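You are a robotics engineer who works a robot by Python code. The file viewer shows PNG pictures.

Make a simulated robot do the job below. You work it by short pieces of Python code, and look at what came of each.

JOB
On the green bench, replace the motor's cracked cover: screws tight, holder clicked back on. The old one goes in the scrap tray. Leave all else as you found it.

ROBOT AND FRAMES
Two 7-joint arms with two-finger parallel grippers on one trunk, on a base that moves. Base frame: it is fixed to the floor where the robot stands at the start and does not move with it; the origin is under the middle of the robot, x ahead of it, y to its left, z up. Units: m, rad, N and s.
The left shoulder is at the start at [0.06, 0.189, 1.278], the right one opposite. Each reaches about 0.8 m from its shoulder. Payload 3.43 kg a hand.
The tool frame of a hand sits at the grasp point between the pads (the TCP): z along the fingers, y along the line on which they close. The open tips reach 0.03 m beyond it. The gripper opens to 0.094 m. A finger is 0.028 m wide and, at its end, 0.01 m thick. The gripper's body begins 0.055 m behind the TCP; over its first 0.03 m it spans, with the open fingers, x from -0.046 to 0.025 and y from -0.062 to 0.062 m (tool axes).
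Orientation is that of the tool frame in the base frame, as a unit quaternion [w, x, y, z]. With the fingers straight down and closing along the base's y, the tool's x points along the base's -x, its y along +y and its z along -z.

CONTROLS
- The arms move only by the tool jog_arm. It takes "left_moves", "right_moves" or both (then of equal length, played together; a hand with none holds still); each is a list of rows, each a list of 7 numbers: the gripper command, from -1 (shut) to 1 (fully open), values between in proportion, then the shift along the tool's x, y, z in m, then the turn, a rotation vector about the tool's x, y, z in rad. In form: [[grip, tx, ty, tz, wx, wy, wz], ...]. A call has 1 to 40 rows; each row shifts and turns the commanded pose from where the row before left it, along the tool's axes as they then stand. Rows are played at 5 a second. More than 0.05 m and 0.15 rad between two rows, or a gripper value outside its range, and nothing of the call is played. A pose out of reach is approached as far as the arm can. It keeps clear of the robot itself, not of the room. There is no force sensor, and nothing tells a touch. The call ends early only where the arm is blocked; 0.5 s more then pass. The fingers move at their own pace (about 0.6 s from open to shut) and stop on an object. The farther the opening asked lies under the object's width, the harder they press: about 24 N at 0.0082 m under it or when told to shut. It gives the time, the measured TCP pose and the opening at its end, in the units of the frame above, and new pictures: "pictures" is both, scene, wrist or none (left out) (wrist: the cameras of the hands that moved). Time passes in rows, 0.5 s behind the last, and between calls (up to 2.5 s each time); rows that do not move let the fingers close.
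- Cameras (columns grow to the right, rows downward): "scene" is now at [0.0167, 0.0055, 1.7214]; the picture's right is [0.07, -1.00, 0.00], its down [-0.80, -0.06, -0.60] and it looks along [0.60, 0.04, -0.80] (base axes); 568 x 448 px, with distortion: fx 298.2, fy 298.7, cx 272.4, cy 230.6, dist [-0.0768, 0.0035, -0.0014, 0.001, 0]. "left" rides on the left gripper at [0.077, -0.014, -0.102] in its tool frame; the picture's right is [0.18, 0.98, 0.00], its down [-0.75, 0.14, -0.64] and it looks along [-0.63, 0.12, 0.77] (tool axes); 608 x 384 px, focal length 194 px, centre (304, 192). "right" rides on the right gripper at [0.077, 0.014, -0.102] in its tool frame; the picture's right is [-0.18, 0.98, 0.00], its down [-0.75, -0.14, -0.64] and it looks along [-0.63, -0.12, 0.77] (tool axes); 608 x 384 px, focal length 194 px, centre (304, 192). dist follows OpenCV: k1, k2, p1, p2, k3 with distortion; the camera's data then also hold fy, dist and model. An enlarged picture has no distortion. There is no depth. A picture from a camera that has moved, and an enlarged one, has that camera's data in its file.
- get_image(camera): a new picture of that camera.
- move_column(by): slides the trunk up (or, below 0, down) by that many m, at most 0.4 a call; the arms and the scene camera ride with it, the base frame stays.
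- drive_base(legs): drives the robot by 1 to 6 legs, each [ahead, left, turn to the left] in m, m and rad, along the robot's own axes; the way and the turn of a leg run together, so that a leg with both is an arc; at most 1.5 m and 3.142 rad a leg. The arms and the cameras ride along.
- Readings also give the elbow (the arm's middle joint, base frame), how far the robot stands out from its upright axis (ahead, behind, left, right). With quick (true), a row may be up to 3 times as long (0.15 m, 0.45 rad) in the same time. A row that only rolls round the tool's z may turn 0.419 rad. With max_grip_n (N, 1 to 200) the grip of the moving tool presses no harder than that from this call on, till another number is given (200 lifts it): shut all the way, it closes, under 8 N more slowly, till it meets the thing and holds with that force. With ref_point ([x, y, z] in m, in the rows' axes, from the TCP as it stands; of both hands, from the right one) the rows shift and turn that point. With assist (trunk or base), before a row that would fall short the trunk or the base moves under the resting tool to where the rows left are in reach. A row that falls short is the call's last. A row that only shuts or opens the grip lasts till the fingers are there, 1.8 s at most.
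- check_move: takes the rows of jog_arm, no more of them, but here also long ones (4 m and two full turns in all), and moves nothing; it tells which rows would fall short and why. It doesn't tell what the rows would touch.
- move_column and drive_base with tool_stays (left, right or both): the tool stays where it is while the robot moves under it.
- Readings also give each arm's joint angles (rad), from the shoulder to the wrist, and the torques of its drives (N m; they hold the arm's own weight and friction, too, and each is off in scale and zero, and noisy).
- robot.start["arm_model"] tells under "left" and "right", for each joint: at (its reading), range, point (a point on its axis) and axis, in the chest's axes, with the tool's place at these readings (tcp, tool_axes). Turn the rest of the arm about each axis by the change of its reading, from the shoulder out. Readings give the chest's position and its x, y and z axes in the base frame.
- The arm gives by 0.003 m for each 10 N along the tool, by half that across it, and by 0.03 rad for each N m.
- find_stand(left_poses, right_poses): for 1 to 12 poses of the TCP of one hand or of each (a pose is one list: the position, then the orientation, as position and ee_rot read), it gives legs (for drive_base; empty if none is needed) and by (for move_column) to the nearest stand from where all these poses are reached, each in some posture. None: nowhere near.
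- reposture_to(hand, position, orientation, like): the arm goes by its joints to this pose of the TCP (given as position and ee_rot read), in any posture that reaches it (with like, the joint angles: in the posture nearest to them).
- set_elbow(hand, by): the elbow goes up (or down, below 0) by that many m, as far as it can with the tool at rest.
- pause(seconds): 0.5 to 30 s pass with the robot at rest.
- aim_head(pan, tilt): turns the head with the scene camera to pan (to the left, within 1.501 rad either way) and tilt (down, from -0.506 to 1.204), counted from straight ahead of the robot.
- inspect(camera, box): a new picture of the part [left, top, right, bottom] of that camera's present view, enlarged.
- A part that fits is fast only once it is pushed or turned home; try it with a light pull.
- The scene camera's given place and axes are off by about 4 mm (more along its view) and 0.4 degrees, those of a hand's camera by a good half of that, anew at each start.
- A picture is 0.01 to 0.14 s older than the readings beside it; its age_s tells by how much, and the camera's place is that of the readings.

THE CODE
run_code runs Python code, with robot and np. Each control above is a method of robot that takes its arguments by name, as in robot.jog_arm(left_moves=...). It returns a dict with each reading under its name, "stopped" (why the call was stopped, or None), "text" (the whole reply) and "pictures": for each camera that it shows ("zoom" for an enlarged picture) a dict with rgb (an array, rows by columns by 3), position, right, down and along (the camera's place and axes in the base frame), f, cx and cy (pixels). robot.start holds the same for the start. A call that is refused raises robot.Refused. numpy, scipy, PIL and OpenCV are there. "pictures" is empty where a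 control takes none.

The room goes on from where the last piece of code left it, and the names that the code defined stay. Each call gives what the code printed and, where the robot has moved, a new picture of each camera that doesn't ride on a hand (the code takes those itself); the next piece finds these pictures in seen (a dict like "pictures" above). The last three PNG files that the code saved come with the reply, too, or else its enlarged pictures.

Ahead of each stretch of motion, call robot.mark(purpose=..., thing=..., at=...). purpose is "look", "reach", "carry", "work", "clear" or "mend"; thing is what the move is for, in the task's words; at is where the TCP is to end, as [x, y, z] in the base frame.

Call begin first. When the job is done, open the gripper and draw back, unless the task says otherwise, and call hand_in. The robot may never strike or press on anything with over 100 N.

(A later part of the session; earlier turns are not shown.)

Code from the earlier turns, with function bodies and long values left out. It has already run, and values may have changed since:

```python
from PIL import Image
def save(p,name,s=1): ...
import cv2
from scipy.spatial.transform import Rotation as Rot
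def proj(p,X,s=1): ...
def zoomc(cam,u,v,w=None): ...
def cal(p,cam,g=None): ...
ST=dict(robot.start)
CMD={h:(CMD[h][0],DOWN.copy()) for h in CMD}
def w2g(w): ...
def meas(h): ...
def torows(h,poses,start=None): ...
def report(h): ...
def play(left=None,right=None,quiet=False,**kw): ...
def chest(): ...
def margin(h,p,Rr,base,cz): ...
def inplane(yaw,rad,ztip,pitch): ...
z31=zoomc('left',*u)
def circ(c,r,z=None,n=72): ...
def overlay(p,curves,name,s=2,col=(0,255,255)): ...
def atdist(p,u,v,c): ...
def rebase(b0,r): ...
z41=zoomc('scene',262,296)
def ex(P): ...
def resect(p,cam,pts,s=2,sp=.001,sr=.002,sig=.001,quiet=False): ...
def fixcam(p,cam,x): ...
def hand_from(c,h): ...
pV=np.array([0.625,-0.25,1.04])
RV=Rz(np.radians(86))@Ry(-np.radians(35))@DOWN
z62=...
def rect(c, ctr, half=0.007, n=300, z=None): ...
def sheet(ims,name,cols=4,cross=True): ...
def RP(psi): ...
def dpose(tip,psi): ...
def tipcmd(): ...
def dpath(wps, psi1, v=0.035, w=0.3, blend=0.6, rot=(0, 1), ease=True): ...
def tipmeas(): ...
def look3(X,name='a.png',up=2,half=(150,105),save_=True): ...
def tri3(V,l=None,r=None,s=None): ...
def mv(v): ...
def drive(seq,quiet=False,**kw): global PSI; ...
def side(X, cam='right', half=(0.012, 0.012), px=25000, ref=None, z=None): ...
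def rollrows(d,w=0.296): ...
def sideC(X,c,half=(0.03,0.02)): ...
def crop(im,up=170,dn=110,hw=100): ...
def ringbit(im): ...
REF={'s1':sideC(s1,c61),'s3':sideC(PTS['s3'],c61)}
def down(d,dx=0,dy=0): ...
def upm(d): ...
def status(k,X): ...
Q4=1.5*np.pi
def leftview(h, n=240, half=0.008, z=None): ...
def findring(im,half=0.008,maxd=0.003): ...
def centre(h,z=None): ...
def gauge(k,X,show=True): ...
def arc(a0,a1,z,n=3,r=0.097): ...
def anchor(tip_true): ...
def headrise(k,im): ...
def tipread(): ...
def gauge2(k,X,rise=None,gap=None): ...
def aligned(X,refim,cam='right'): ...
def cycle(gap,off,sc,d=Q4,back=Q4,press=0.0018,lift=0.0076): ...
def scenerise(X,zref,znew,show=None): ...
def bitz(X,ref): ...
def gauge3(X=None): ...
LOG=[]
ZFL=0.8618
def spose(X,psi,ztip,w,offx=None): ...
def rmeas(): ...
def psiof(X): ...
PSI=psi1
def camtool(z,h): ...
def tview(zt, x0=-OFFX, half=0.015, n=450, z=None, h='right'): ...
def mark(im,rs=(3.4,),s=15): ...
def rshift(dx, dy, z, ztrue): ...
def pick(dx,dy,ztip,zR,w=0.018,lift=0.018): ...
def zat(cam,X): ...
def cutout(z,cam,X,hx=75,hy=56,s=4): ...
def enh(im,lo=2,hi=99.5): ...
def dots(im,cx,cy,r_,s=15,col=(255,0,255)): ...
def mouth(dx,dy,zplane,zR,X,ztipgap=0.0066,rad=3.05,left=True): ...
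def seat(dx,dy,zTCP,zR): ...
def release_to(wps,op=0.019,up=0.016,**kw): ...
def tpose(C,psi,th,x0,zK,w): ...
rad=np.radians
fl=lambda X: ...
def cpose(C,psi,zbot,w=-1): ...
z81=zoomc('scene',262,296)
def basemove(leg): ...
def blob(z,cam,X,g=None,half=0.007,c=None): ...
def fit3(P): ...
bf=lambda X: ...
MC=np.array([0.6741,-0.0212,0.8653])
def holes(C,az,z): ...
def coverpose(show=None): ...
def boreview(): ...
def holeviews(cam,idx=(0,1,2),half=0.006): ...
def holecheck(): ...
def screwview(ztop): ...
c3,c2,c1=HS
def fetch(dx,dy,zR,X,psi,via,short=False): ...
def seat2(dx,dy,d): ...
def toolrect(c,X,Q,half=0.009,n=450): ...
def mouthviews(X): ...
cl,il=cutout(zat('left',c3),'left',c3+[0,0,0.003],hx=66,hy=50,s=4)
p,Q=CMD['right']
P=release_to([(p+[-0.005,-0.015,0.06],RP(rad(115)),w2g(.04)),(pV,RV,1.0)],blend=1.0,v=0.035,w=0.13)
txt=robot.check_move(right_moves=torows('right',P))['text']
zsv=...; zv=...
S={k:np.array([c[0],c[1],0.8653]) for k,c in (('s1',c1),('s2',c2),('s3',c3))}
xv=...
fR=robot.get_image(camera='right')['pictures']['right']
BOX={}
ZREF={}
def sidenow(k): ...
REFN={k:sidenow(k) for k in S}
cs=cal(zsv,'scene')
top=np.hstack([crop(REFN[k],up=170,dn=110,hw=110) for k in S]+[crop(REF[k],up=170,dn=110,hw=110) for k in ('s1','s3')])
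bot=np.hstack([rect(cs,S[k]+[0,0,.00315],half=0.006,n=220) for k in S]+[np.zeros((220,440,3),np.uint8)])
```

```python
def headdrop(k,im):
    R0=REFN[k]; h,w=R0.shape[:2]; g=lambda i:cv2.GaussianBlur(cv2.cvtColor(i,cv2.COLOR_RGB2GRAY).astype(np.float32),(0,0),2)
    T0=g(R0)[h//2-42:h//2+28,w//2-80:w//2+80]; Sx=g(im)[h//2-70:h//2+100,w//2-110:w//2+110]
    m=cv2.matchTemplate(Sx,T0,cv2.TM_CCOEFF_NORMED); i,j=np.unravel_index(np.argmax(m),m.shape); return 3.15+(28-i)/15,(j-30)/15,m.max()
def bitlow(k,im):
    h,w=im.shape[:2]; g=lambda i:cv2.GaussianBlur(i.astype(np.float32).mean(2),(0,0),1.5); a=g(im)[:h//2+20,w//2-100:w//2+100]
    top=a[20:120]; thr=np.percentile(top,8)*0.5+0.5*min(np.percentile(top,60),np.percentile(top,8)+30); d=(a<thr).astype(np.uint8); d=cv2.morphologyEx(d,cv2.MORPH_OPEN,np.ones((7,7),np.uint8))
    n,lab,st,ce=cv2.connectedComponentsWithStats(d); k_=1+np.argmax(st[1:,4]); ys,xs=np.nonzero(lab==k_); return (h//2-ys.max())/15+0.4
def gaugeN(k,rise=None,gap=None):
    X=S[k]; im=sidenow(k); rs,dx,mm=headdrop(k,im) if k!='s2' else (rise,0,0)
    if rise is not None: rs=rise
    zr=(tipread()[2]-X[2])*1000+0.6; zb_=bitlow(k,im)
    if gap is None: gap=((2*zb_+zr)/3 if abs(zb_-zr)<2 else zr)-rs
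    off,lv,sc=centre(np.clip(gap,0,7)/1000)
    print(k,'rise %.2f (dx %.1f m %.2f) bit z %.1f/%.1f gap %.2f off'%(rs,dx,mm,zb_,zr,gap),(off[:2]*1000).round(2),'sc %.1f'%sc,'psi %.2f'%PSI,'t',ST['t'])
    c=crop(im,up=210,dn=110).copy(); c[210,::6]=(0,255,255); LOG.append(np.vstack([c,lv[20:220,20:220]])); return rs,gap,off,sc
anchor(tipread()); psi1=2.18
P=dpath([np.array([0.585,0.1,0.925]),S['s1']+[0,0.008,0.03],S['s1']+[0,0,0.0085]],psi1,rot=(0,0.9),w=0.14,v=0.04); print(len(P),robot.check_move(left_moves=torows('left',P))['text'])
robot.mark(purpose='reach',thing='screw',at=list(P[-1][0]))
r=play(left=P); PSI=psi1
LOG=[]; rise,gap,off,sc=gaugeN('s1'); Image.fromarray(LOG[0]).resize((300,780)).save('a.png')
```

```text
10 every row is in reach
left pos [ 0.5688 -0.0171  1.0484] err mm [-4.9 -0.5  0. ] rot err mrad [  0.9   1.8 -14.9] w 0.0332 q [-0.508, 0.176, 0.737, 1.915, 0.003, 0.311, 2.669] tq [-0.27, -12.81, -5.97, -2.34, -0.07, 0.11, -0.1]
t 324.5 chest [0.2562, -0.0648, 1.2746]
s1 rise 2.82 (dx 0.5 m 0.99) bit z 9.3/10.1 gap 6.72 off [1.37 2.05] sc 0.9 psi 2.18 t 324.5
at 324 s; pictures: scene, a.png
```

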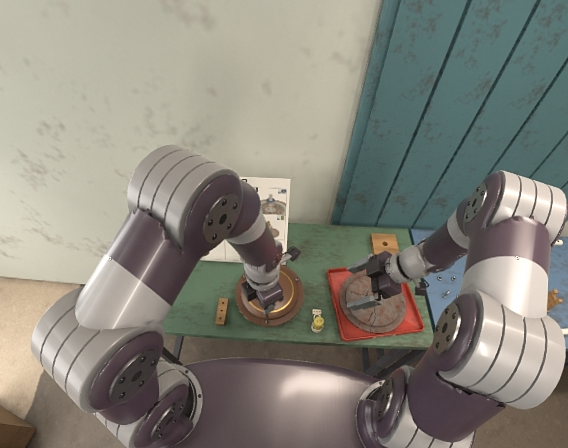

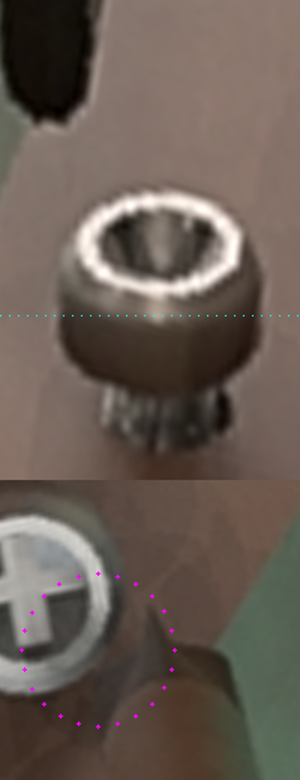

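```python
def centre(h,z=None,maxd=3.0):
    im=leftview(h,z=z); n=im.shape[0]; s=n/16; g=np.sqrt(cv2.GaussianBlur(im.min(2).astype(np.float32),(0,0),1))
    yy,xx=np.mgrid[:n,:n]; u=(xx-(n-1)/2)/s; v=((n-1)/2-yy)/s; dn=np.array([-0.235,0.972])
    ky,kx=np.mgrid[-90:91,-90:91]; k=np.hypot(kx,ky)/s; sec=(kx*dn[0]-ky*dn[1])/(np.hypot(kx,ky)+1e-9)>-0.25
    def f(a,b): K=((k>a)&(k<b)&sec).astype(np.float32); return cv2.filter2D(g,-1,K/K.sum(),borderType=cv2.BORDER_REPLICATE)
    sc=f(3.1,3.75)-0.6*f(2.5,2.95)-0.4*f(3.95,5.0); sc[np.hypot(u,v)>maxd]=-9; i,j=np.unravel_index(np.argmax(sc),sc.shape)
    out=im.copy()
    for a in np.linspace(0,2*np.pi,24,endpoint=False): cv2.circle(out,(int(round(j+3.4*s*np.cos(a))),int(round(i+3.4*s*np.sin(a)))),1,(255,0,255),-1)
    return RP(PSI)@np.array([v[i,j],u[i,j],0])/1000,out,sc[i,j]
drive([mv([0.0035,0.0014,-0.001]),mv([0.0017,0.0007,-0.002])])
LOG=[]; rise,gap,off,sc=gaugeN('s1'); Image.fromarray(LOG[0]).save('a.png')
```

```text
left pos [ 0.5754 -0.0135  1.0463] err mm [-3.5  1.   0.9] rot err mrad [  0.9   1.8 -12.2] w 0.0332 q [-0.487, 0.195, 0.738, 1.899, 0.005, 0.307, 2.648] tq [-0.14, -13.5, -6.22, -2.79, -0.02, 0.08, -0.13]
t 326.0 tip err [-3.9  1.1  0.9] psi 2.18 rows 2 chest [0.2561, -0.0647, 1.2746]
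s1 rise 2.82 (dx 0.5 m 0.99) bit z 7.1/6.5 gap 4.10 off [-0.38 -1.61] sc 3.1 psi 2.18 t 326.0
at 326 s; pictures: scene, a.png
```

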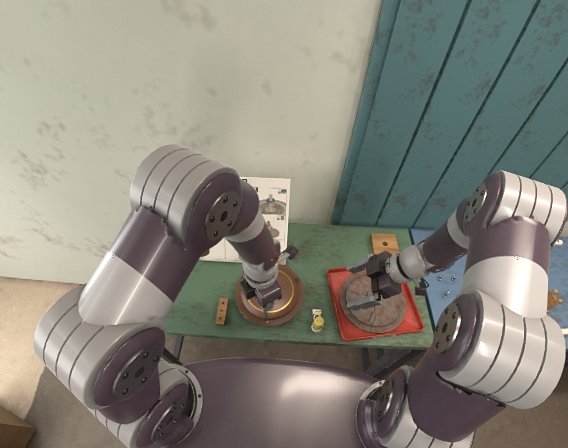

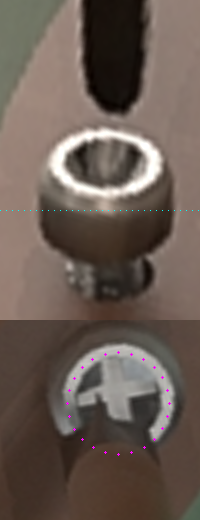

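```python
robot.mark(purpose='work',thing='screw',at=list(CMD['left'][0]+[0,0,-0.007]))
LOG=[]
drive(down(0.0039+0.0022+0.0022,off[0]*0.7,off[1]*0.7)+[('roll',-5.5)]+upm(0.0075),quiet=True)
rise,gap,off,sc=gaugeN('s1')
def cyc(gap,off,sc,d=Q4,back=Q4,press=0.0024,lift=0.0072,gain=0.45):
    up_=max(0,2.0-gap)/1000; o=np.clip(off*gain,-.002,.002) if sc>1.5 else np.zeros(3)
    if up_<=0.0005: up_=0
    drive(([mv([0,0,up_])] if up_ else [])+[('roll',back)]+down(gap/1000+up_+0.0022+press,o[0],o[1])+[('roll',-d)]+(upm(lift) if lift else []),quiet=True)
sheet(LOG,'a.png',len(LOG),cross=False); report('left')
```

```text
s1 rise 2.02 (dx 0.5 m 0.96) bit z 7.5/5.8 gap 4.91 off [-0.01 -0.98] sc 3.8 psi -3.32 t 331.3
left pos [ 0.5723 -0.019   1.0451] err mm [-3.3  0.6  0.5] rot err mrad [  0.4   4.  -14. ] w 0.0332 q [-0.508, 0.202, 0.726, 1.908, 0.003, 0.305, -2.831] tq [-0.94, -13.04, -6.43, -2.59, -0.23, 0.24, -0.08]
at 331 s; pictures: scene, a.png
```

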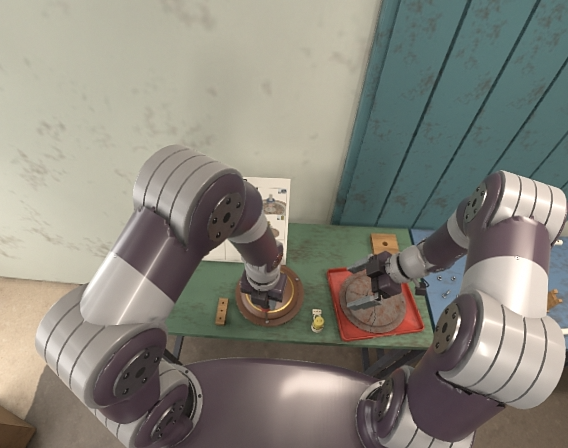

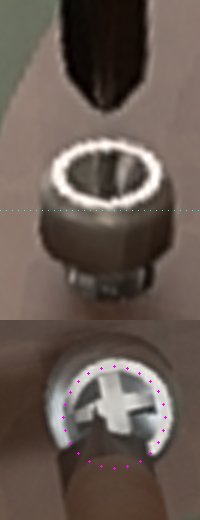

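```python
RISE={'s1':2.35,'s2':3.15,'s3':3.15}; XPSI={'s1':PSI}
def goto(k,psi1,via,rise):
    global PSI
    anchor(tipread())
    P=dpath([tipcmd()+[0,0,0.016]]+via+[S[k]+[0,0,0.024],S[k]+[0,0,rise/1000+0.0042]],psi1,rot=(0.04,0.9),w=0.36)
    txt=robot.check_move(left_moves=torows('left',P))['text']
    if 'every row' not in txt: print(txt); return
    robot.mark(purpose='reach',thing='screw',at=list(P[-1][0])); play(left=P,quick=True); PSI=psi1
goto('s2',2.06,arc(160,80,0.895,3),3.15)
LOG=[]; rise,gap,off,sc=gaugeN('s2',rise=3.15); Image.fromarray(LOG[0]).resize((300,780)).save('a.png')
```

```text
left pos [0.7209 0.0684 1.0488] err mm [ 1.8 -1.2  1.5] rot err mrad [  1.    1.7 -12.3] w 0.0332 q [-0.141, 0.515, 0.538, 1.517, -0.002, 0.572, 2.189] tq [0.03, -18.84, -7.52, -3.53, -0.01, 0.13, -0.07]
t 335.5 chest [0.2566, -0.0645, 1.2746]
s2 rise 3.15 (dx 0.0 m 0.00) bit z 8.8/9.3 gap 5.83 off [0.72 1.41] sc 3.1 psi 2.06 t 335.5
at 335 s; pictures: scene, a.png
```

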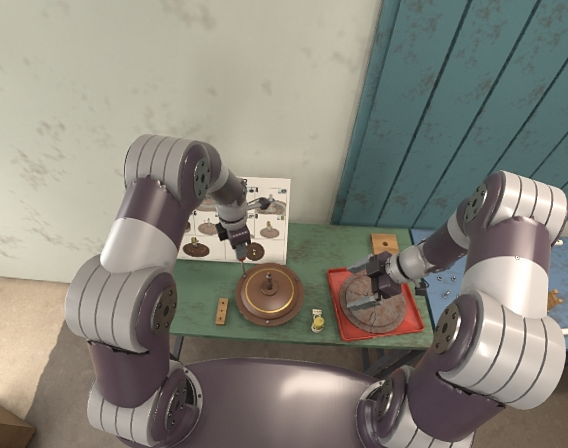

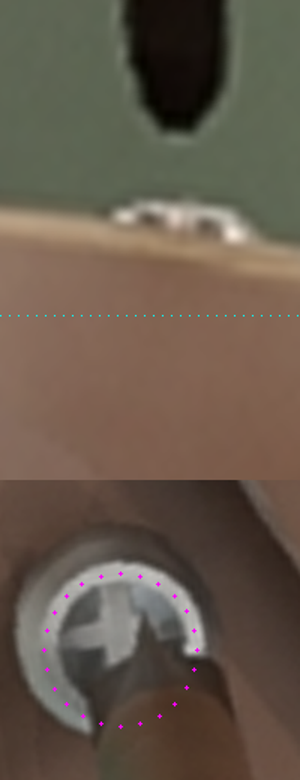

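```python
robot.mark(purpose='work',thing='screw',at=list(CMD['left'][0]+[0,0,-0.008]))
L0=LOG[0]; LOG=[L0]
drive(down(gap/1000+0.0022+0.0024,off[0]*0.75,off[1]*0.75)+[('roll',-5.0)]+upm(0.0072),quiet=True)
rise,gap,off,sc=gaugeN('s2',rise=2.5)
zs2n=zat('scene',S['s2']); print(scenerise(S['s2']+[0,0,0.003],zsv,zs2n))
sheet(LOG,'a.png',len(LOG),cross=False); report('left')
```

```text
s2 rise 2.50 (dx 0.0 m 0.00) bit z 5.1/4.9 gap 2.52 off [0.07 1.14] sc 3.5 psi -2.94 t 340.2
(np.float64(-1.002941950219687), array([-0.5333, -0.1333]), np.float32(0.975513))
left pos [0.7174 0.0621 1.0441] err mm [ 1.8 -1.7  0.1] rot err mrad [ -2.4   3.8 -13.4] w 0.0332 q [-0.155, 0.513, 0.552, 1.518, 0.003, 0.559, -2.803] tq [-0.28, -18.45, -7.81, -3.62, -0.13, 0.22, -0.14]
at 340 s; pictures: scene, a.png
```

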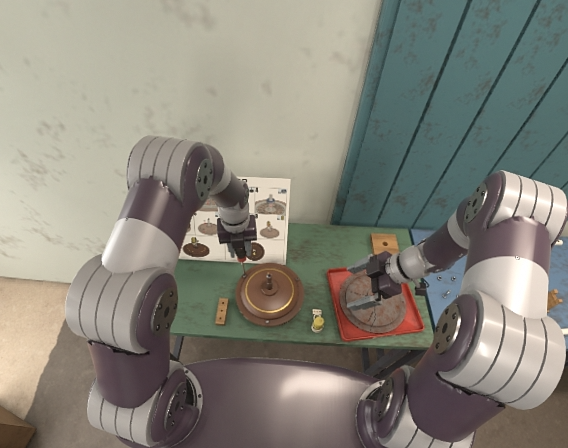

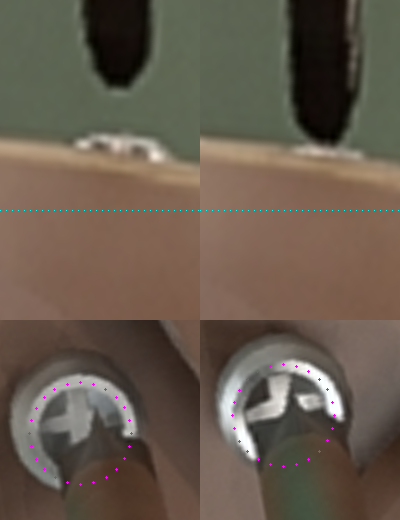

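```python
XPSI['s2']=PSI; RISE['s2']=2.45
goto('s3',2.06,[np.array([0.728,0.03,0.905]),np.array([0.728,-0.065,0.905])],3.15)
LOG=[]; rise,gap,off,sc=gaugeN('s3'); Image.fromarray(LOG[0]).resize((300,780)).save('a.png')
```

```text
left pos [ 0.7176 -0.0983  1.0482] err mm [-3.5  0.3  1. ] rot err mrad [ -0.3  -4.5 -21.2] w 0.0332 q [-0.508, 0.675, 0.45, 1.311, -0.002, 0.7, 2.548] tq [-1.02, -21.6, -8.05, -3.99, -0.2, 0.17, -0.07]
t 344.2 chest [0.2574, -0.0659, 1.276]
s3 rise 3.22 (dx 0.1 m 0.97) bit z -0.6/8.5 gap 5.31 off [2.41 0.64] sc 4.1 psi 2.06 t 344.2
at 344 s; pictures: scene, a.png
```

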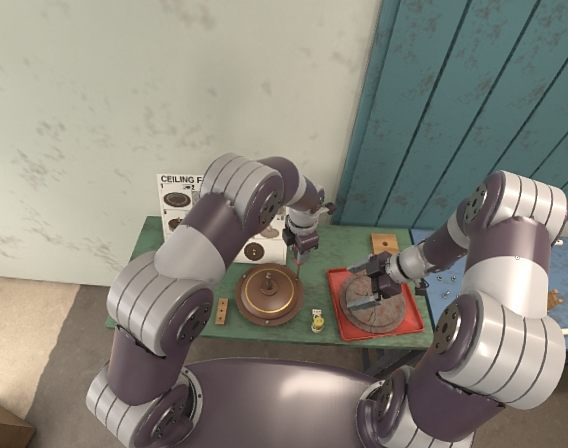

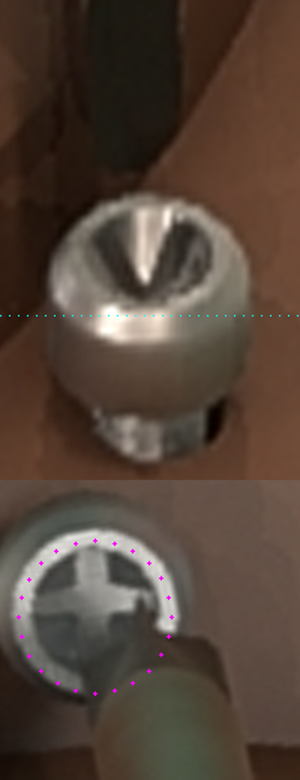

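```python
robot.mark(purpose='work',thing='screw',at=list(CMD['left'][0]+[0,0,-0.01]))
LOG=[]
drive([('screw',-0.12,[off[0]*0.7,off[1]*0.7,-0.002])]+down(0.0027+0.0022+0.0024)+[('roll',-5.3)]+upm(0.0072),quiet=True)
tot=5.3; rise,gap,off,sc=gaugeN('s3')
if 2.0<rise<2.9:
    for i in range(3):
        cyc(gap,off,sc); tot+=Q4; r0=rise; rise,gap,off,sc=gaugeN('s3')
        if not 0.3<r0-rise<0.95: break
print('expected rise',3.15-tot/2/np.pi*0.8)
sheet(LOG,'a.png',len(LOG),cross=False); report('left')
```

```text
s3 rise 2.42 (dx 0.7 m 0.84) bit z -0.1/5.2 gap 2.81 off [ 1.85 -0.72] sc 4.1 psi -3.36 t 349.5
s3 rise 1.75 (dx 0.7 m 0.82) bit z 2.9/4.7 gap 1.74 off [0.47 0.41] sc 3.9 psi -3.36 t 357.6
s3 rise 1.48 (dx 0.6 m 0.84) bit z 2.5/7.1 gap 5.59 off [-0.45 -0.34] sc 3.9 psi -3.36 t 365.6
expected rise 1.2751830412903638
left pos [ 0.7172 -0.1027  1.0459] err mm [-2.9 -0.3  0.1] rot err mrad [ 2.  -0.2 -8. ] w 0.0332 q [-0.515, 0.679, 0.461, 1.29, -0.002, 0.71, -2.854] tq [-0.46, -21.31, -8.14, -3.88, -0.09, 0.23, -0.08]
at 366 s; pictures: scene, a.png
```

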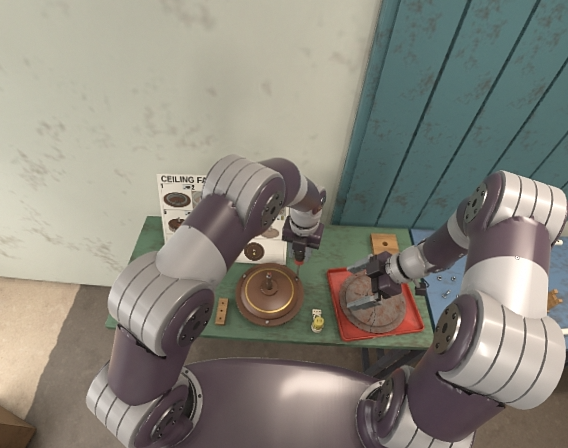

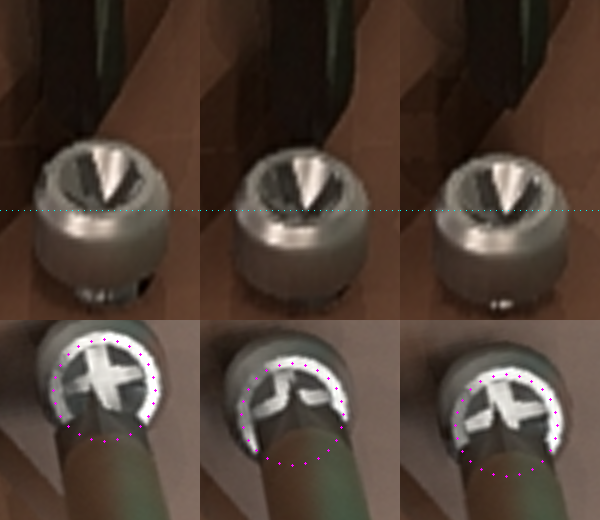

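```python
def gaugeN(k,rise=None,gap=None):
    X=S[k]; im=sidenow(k); rs,dx,mm=headdrop(k,im) if k!='s2' else (rise,0,0)
    if rise is not None: rs=rise
    zr=(tipread()[2]-X[2])*1000+0.6; zb_=bitlow(k,im) if k!='s3' else zr
    if gap is None: gap=((2*zb_+zr)/3 if abs(zb_-zr)<2 else zr)-rs
    off,lv,sc=centre(np.clip(gap,0,7)/1000)
    print(k,'rise %.2f (dx %.1f m %.2f) bit z %.1f/%.1f gap %.2f off'%(rs,dx,mm,zb_,zr,gap),(off[:2]*1000).round(2),'sc %.1f'%sc,'psi %.2f'%PSI,'t',ST['t'])
    c=crop(im,up=210,dn=110).copy(); c[210,::6]=(0,255,255); LOG.append(np.vstack([c,lv[20:220,20:220]])); return rs,gap,off,sc
LOG=[]
cyc(gap,off,sc,press=0.003,lift=0.0078); rise,gap,off,sc=gaugeN('s3')
if rise>0.75: cyc(gap,off,sc,press=0.003,lift=0.0078); rise,gap,off,sc=gaugeN('s3')
R3=crop(REF['s3'],up=210,dn=110).copy(); R3[210,::6]=(0,255,255)
sheet(LOG+[np.vstack([R3,np.zeros((200,200,3),np.uint8)])],'a.png',len(LOG)+1,cross=False); report('left')
```

```text
s3 rise 0.82 (dx 0.7 m 0.83) bit z 2.6/2.6 gap 1.80 off [1.58 0.5 ] sc 3.8 psi -3.36 t 373.6
s3 rise 0.28 (dx 0.7 m 0.82) bit z 4.0/4.0 gap 3.67 off [-0.16  0.07] sc 4.1 psi -3.36 t 381.6
left pos [ 0.7174 -0.1029  1.0429] err mm [-3.2 -0.6 -0.7] rot err mrad [ -2.2  -1.8 -14.2] w 0.0332 q [-0.515, 0.679, 0.469, 1.286, 0.0, 0.702, -2.862] tq [-0.11, -21.23, -8.27, -3.78, -0.12, 0.2, -0.11]
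at 382 s; pictures: scene, a.png
```

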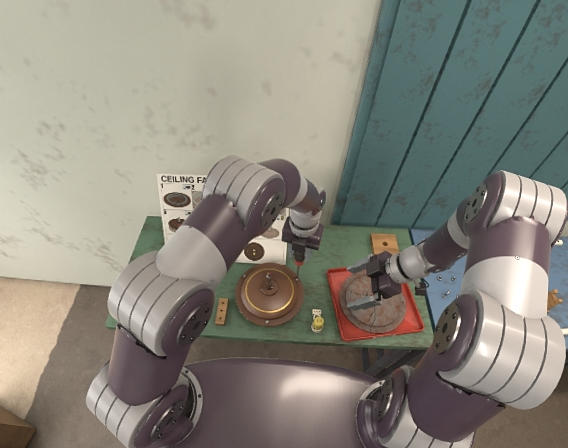

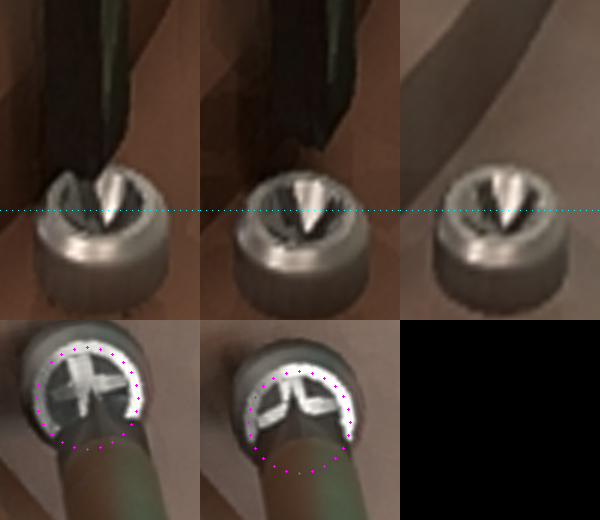

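```python
def yawerr(): return Rot.from_matrix(meas('left')[1]@CMD['left'][1].T).as_rotvec()[2]
def tq(): return ST['left_joint torques'][6]
def feel(n,step=0.29,stop=0.22):
    for i in range(n):
        drive([('screw',-step,[0,0,0])],quiet=True)
        print('psi %.2f tq7 %.2f yaw err %.3f w %.4f tip z %.1f tq2 %.1f'%(PSI,tq(),yawerr(),ST['left_width'],(tipmeas()[2]-0.8653)*1000,ST['left_joint torques'][1]))
        if tq()<-0.08-stop: return True
    return False
cyc(gap,off,sc,d=0.29,press=0.004,lift=0); psi_a=PSI+0.29
print('psi %.2f tq7 %.2f yaw err %.3f w %.4f tip z %.1f'%(PSI,tq(),yawerr(),ST['left_width'],(tipmeas()[2]-0.8653)*1000))
if tq()>-0.3: feel(9)
LOG=[]; gaugeN('s3',gap=0); Image.fromarray(LOG[0]).save('a.png')
```

```text
psi 1.06 tq7 -0.14 yaw err -0.012 w 0.0332 tip z -3.6
psi 0.77 tq7 -0.15 yaw err -0.012 w 0.0332 tip z -3.5 tq2 -18.6
psi 0.48 tq7 -0.12 yaw err -0.012 w 0.0333 tip z -3.5 tq2 -18.4
psi 0.19 tq7 -0.11 yaw err -0.010 w 0.0332 tip z -3.4 tq2 -17.6
psi -0.10 tq7 -0.11 yaw err -0.006 w 0.0332 tip z -3.5 tq2 -18.7
psi -0.39 tq7 -0.15 yaw err -0.009 w 0.0332 tip z -4.2 tq2 -18.8
psi -0.68 tq7 -0.06 yaw err -0.012 w 0.0332 tip z -3.4 tq2 -17.6
psi -0.97 tq7 -0.06 yaw err -0.015 w 0.0332 tip z -3.2 tq2 -17.9
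psi -1.26 tq7 -0.12 yaw err -0.014 w 0.0332 tip z -3.3 tq2 -17.7
psi -1.55 tq7 -0.19 yaw err -0.003 w 0.0332 tip z -1.9 tq2 -18.3
s3 rise -0.12 (dx 0.3 m 0.73) bit z -2.4/-2.4 gap 0.00 off [-0.24  0.23] sc 4.3 psi -1.55 t 391.8
at 392 s; pictures: scene, a.png
```

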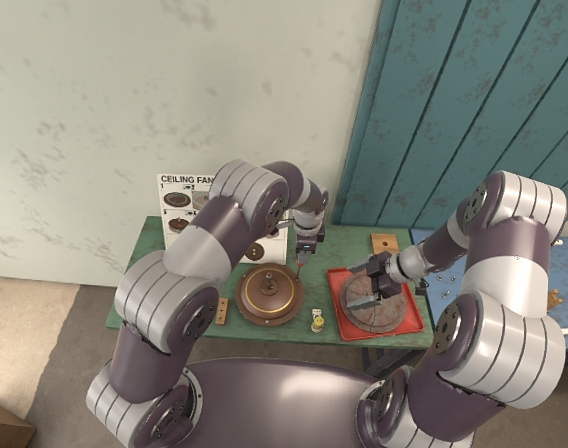

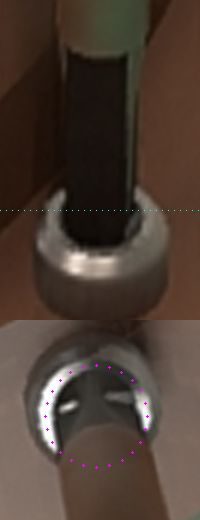

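```python
drive([mv([0,0,-0.003])],quiet=True); print(tq(),ST['left_joint torques'])
feel(4,step=0.2,stop=0.25)
LOG=[]; gaugeN('s3',gap=0); Image.fromarray(LOG[0]).resize((300,780)).save('a.png')
```

```text
-0.15 [0.0, -14.39, -5.24, -2.56, -0.59, -0.12, -0.15]
psi -1.75 tq7 -0.27 yaw err -0.006 w 0.0333 tip z -3.6 tq2 -15.8
psi -1.95 tq7 -0.25 yaw err -0.006 w 0.0333 tip z -3.9 tq2 -14.3
psi -2.15 tq7 -0.36 yaw err 0.003 w 0.0332 tip z -3.9 tq2 -15.5
s3 rise -0.18 (dx 0.2 m 0.72) bit z -2.6/-2.6 gap 0.00 off [-0.62  0.21] sc 4.0 psi -2.15 t 394.0
at 394 s; pictures: scene, a.png
```

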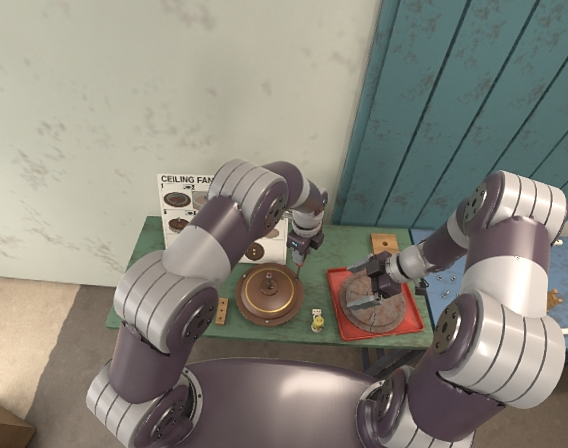

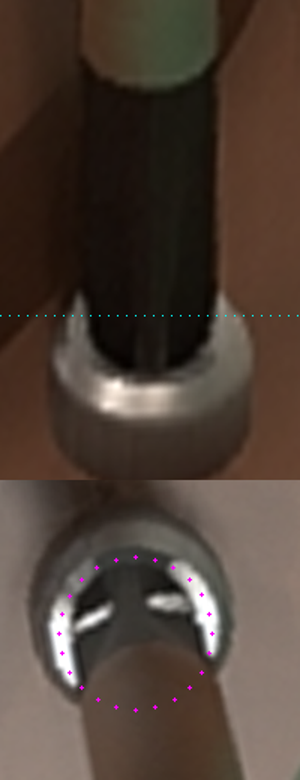

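```python
drive([mv([0,0,-0.0015])],quiet=True)
for i in range(6):
    drive([('screw',-0.2,[0,0,0])],quiet=True); zt_=(tipread()[2]-0.8653)*1000
    print('psi %.2f tq7 %.2f yaw err %.3f w %.4f tip z %.1f tq2 %.1f j7 %.2f'%(PSI,tq(),yawerr(),ST['left_width'],zt_,ST['left_joint torques'][1],ST['left_joint angles'][6]))
    if tq()<-0.75 or zt_>-2.0 or ST['left_width']>0.0345: break
LOG=[]; gaugeN('s3',gap=0); Image.fromarray(LOG[0]).resize((300,780)).save('a.png')
```

```text
psi -2.35 tq7 -0.31 yaw err 0.001 w 0.0333 tip z -3.8 tq2 -11.4 j7 -1.83
psi -2.55 tq7 -0.43 yaw err 0.003 w 0.0333 tip z -3.1 tq2 -11.4 j7 -2.02
psi -2.75 tq7 -0.55 yaw err 0.011 w 0.0333 tip z -3.5 tq2 -11.9 j7 -2.22
psi -2.95 tq7 -0.60 yaw err 0.008 w 0.0333 tip z -4.0 tq2 -12.3 j7 -2.42
psi -3.15 tq7 -0.70 yaw err 0.010 w 0.0336 tip z -3.5 tq2 -11.9 j7 -2.62
psi -3.35 tq7 -0.66 yaw err 0.012 w 0.0338 tip z -4.8 tq2 -13.4 j7 -2.83
s3 rise -1.65 (dx -0.9 m 0.72) bit z -4.2/-4.2 gap 0.00 off [-1.13  0.61] sc 0.5 psi -3.35 t 398.1
at 398 s; pictures: scene, a.png
```

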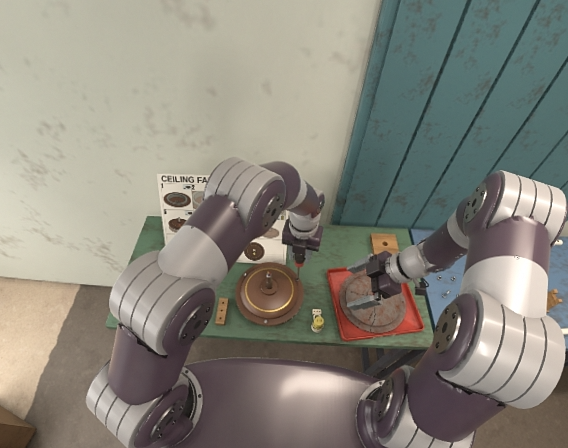

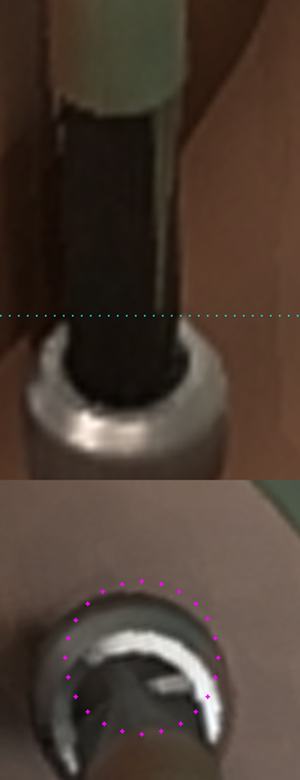

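```python
import inspect as _i
print(PSI, tipcmd(), S)
```

```text
-3.3476110196153113 [ 0.7268 -0.1043  0.8546] {'s1': array([ 0.577 , -0.0223,  0.8653]), 's2': array([0.7217, 0.0635, 0.8653]), 's3': array([ 0.7236, -0.1047,  0.8653])}
at 398 s; pictures: none, as the robot has not moved
```

```python
zn=zat('scene',MC)
A=rect(cal(zsv,'scene'),[MC[0],MC[1],ZFL],half=0.15,n=750); B=rect(cal(zn,'scene'),[MC[0],MC[1],ZFL],half=0.15,n=750)
Image.fromarray(np.hstack([A,B])).save('cmp.png')
zl=zoomc('left',307,105); 
Image.fromarray(np.hstack([z31['rgb'],zl['rgb']])).save('tipcmp.png')
save(zat('right',S['s3']),'r3.png',2)
print(zsv['position'],zn['position'])
```

```text
[ 0.2714 -0.0579  1.7192] [ 0.2698 -0.0601  1.7192]
at 398 s; pictures: cmp.png, tipcmp.png, r3.png
```

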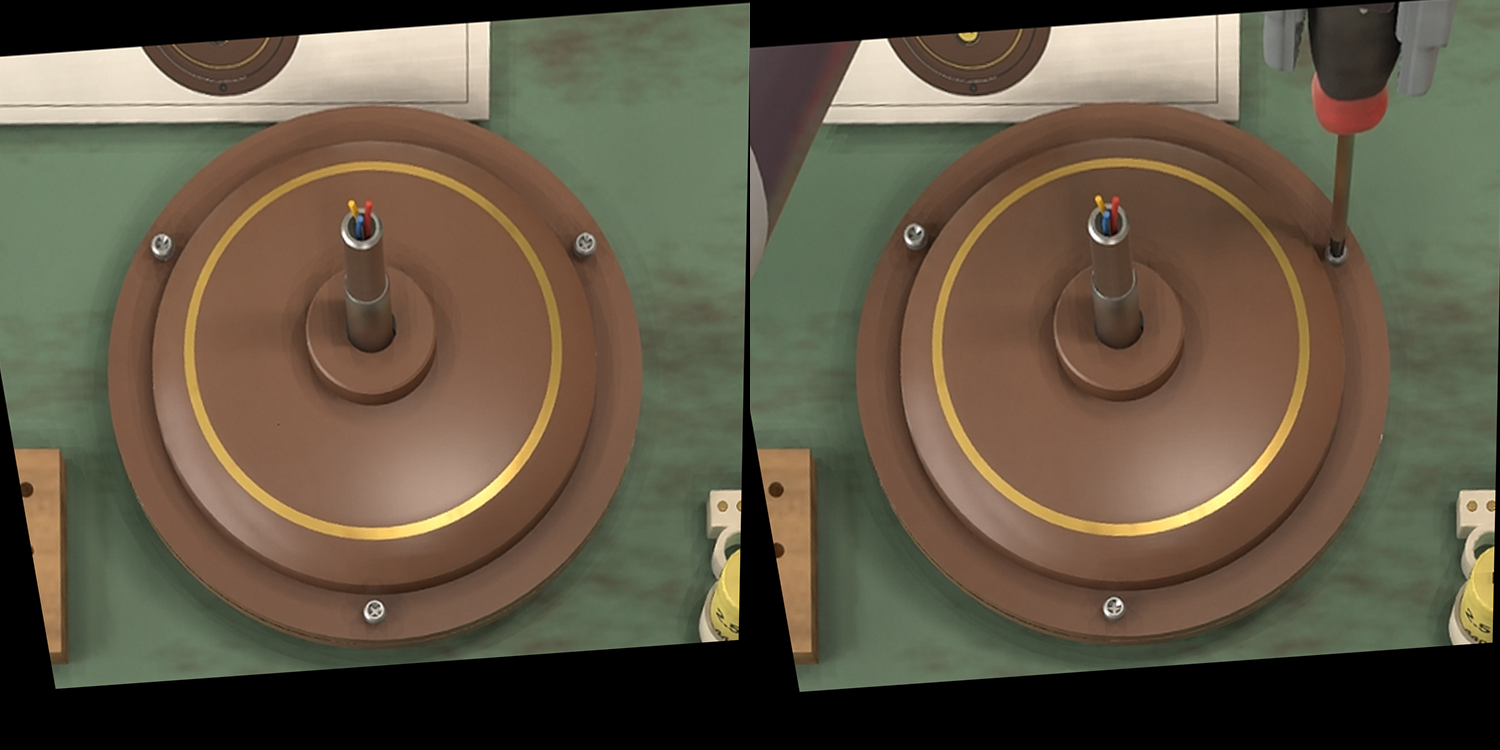

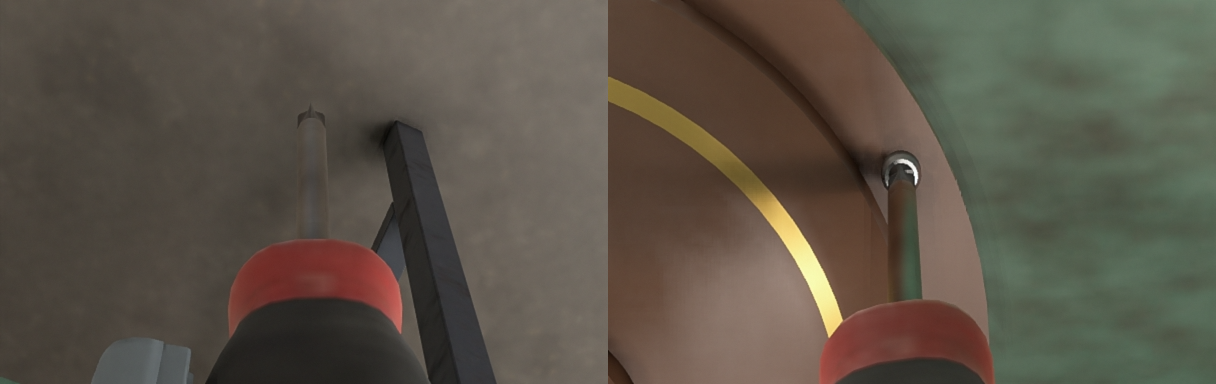

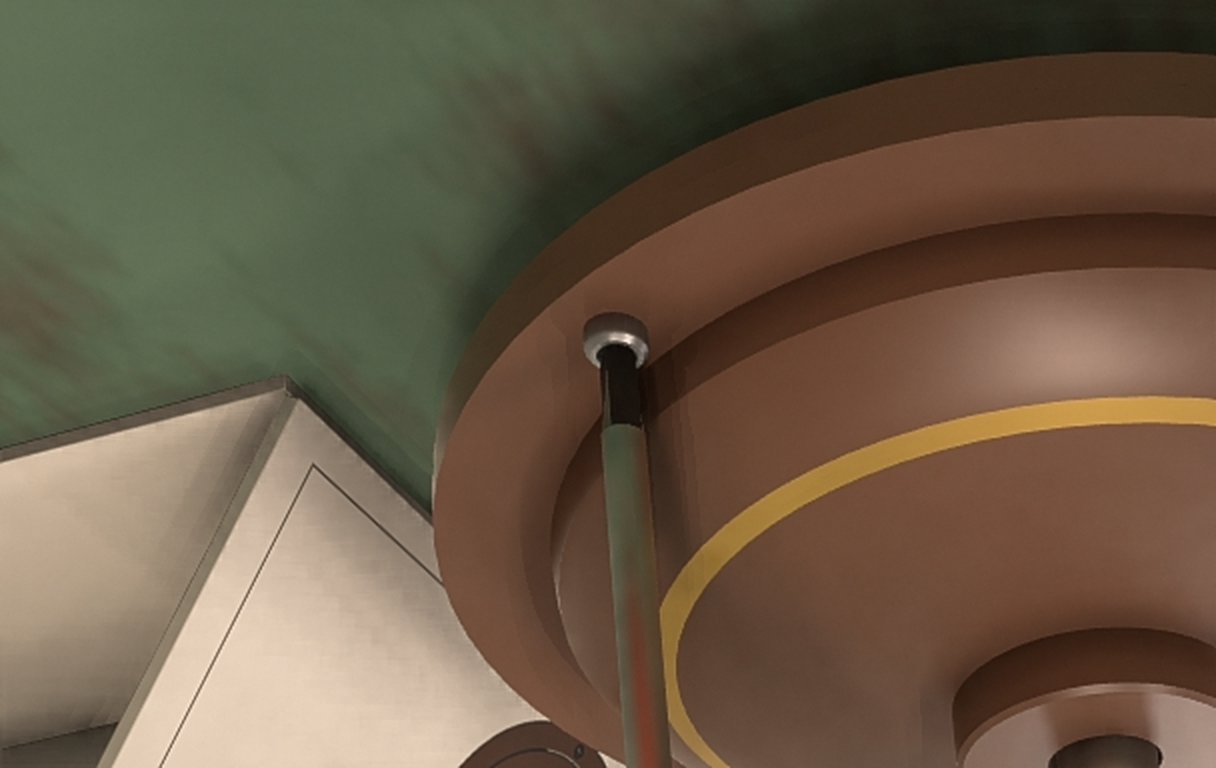

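```python
gg=lambda i:cv2.GaussianBlur(cv2.cvtColor(i,cv2.COLOR_RGB2GRAY).astype(np.float32),(0,0),1.5)
def shiftat(X,za,zb,half=0.012,t=0.005,n=480):
    A=gg(rect(cal(za,'scene'),X,half=half,n=n)); B=gg(rect(cal(zb,'scene'),X,half=half,n=n)); s=n/(2*half); k=int(t*s); c=n//2
    m=cv2.matchTemplate(B,A[c-k:c+k,c-k:c+k],cv2.TM_CCOEFF_NORMED); i,j=np.unravel_index(np.argmax(m),m.shape)
    return np.array([(c-k-i),(c-k-j)])/s*1000,m.max()
for nm,X,hf,t in [('s1',S['s1']+[0,0,.002],.012,.005),('s2',S['s2']+[0,0,.002],.012,.005),('s3',S['s3'],.012,.004),('shaft',[MC[0]+0.001,MC[1],0.9705],.016,.009),('hub',[MC[0]-0.01,MC[1],0.897],.036,.028),
   ('chart corner',[0.80,-0.069,0.822],.02,.012),('block',[0.635,0.113,0.8373],.02,.012),('holder',[0.624,-0.166,0.85],.02,.010)]:
    print(nm,*shiftat(np.array(X),zsv,zn,hf,t))
```

```text
s1 [1.3  4.25] 0.81302404
s2 [ 3.75 -1.15] 0.94624364
s3 [ 4.75 -1.8 ] 0.5316251
shaft [1.3333 0.8   ] 0.9629543
hub [1.35 0.9 ] 0.98631066
chart corner [0.     0.1667] 0.9700429
block [0.0833 0.    ] 0.850847
holder [ 0.1667 -1.5833] 0.9526885
at 398 s; pictures: none, as the robot has not moved
```

```python
out=[]
for k,v in list(globals().items()):
    if isinstance(v,dict) and 'rgb' in v and 'position' in v and v['rgb'].shape[:2]==(448,568):
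        c=v
        try: uv=proj(c,[S['s1'],S['s2'],S['s3']])
        except Exception as e: continue
        ins=[(0<u<568 and 0<w<448) for u,w in uv]
        if any(ins): print(k,np.round(c['position'],3),round(c['f']),ins)
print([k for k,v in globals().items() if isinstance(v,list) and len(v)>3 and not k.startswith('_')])
```

```text
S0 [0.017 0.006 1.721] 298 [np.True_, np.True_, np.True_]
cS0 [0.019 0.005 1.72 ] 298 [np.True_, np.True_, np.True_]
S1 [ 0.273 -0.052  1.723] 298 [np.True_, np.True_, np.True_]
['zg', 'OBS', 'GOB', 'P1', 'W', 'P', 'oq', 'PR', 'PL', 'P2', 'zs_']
at 398 s; pictures: none, as the robot has not moved
```

```python
for k,v in list(globals().items()):
    if isinstance(v,dict) and 'rgb' in v and 'position' in v and v['position'][2]>1.6 and v['f']>400:
        H,W_=v['rgb'].shape[:2]; uv=proj(v,[S['s1'],S['s2'],S['s3']]); ins=[bool(0<u<W_ and 0<w<H) for u,w in uv]
        if any(ins): print(k,np.round(v['position'],3),round(v['f']),(W_,H),ins)
```

```text
z3 [0.017 0.006 1.721] 2146 (568, 447) [True, True, True]
zs1 [0.017 0.006 1.721] 2328 (568, 447) [False, True, False]
cz3 [0.019 0.005 1.72 ] 2146 (568, 447) [True, True, True]
zs3 [0.017 0.005 1.721] 1784 (568, 447) [False, True, False]
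z41 [ 0.273 -0.052  1.723] 1768 (568, 447) [True, True, True]
z62 [ 0.274 -0.053  1.724] 1516 (568, 447) [True, True, True]
S2_tight [ 0.274 -0.054  1.73 ] 1754 (568, 447) [False, True, False]
zsn [ 0.274 -0.054  1.73 ] 1762 (568, 447) [False, True, False]
cs [ 0.274 -0.057  1.719] 1775 (568, 447) [True, True, True]
z81 [ 0.274 -0.053  1.719] 1768 (568, 447) [True, True, True]
zm [0.273 0.148 1.719] 1728 (568, 447) [True, True, True]
zn [ 0.27  -0.06   1.719] 1750 (568, 447) [True, True, True]
zsv [ 0.271 -0.058  1.719] 1775 (568, 447) [True, True, True]
zs2n [ 0.271 -0.06   1.719] 1754 (568, 447) [False, True, False]
at 398 s; pictures: none, as the robot has not moved
```

```python
ims=[rect(cal(z,'scene'),[MC[0],MC[1],ZFL],half=0.135,n=500) for z in (z41,z62,cs,z81,zsv,zn)]
Image.fromarray(np.vstack([np.hstack(ims[:3]),np.hstack(ims[3:])])).save('hist.png')
```

```text
at 398 s; pictures: hist.png
```

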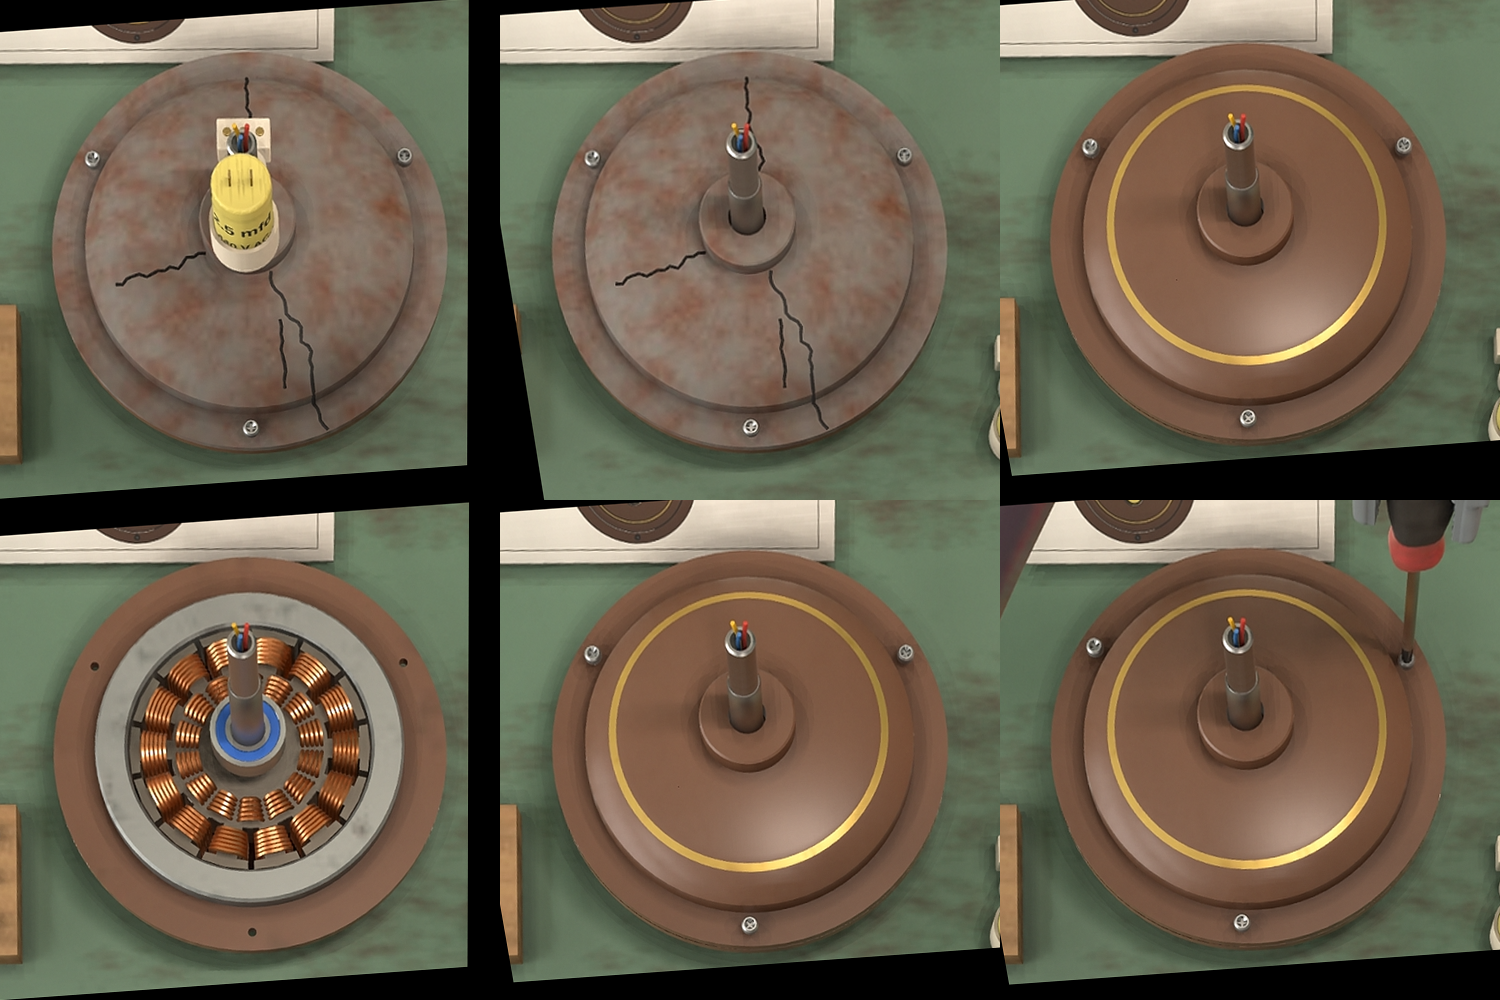

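```python
S_old={k:v.copy() for k,v in S.items()}; MC_old=np.array(MC).copy()
robot.mark(purpose='clear',thing='screw',at=list(map(float,CMD['left'][0]+[0,0,0.016])))
drive([('screw',0.06,[0,0,0.003]),('screw',0.02,[0,0,0.006]),mv([0,0,0.007])])
zl2=zoomc('left',307,105); save(zl2,'tip.png',2); print(zl2['cx'],zl2['cy'],ST['left_width'])
zn2=zat('scene',MC)
for nm,X,hf,t in [('s1',S['s1']+[0,0,.002],.012,.005),('s2',S['s2']+[0,0,.002],.012,.005),('hub',[MC[0]-0.01,MC[1],0.897],.036,.028),('chart corner',[0.80,-0.069,0.822],.02,.012),('block',[0.635,0.113,0.8373],.02,.012)]:
    print(nm,*shiftat(np.array(X),zsv,zn2,hf,t))
save(zat('right',S['s3']),'r3.png',2)
```

```text
left pos [ 0.7165 -0.1033  1.0459] err mm [-3.8 -0.4  0.7] rot err mrad [  4.1   1.7 -14. ] w 0.0338 q [-0.518, 0.675, 0.469, 1.286, -0.002, 0.709, -2.763] tq [-0.13, -21.15, -8.11, -4.21, -0.09, 0.23, -0.13]
t 399.1 tip err [-4.1  0.2  0.6] psi -3.268 rows 3 chest [0.2558, -0.0646, 1.2752]
286.1 710.6 0.0338
s1 [1.   4.35] 0.8015893
s2 [ 3.65 -1.  ] 0.93486387
hub [1.2  1.05] 0.9853274
chart corner [0.     0.3333] 0.97324294
block [-0.25  0.25] 0.85922515
at 399 s; pictures: scene, tip.png, r3.png
```

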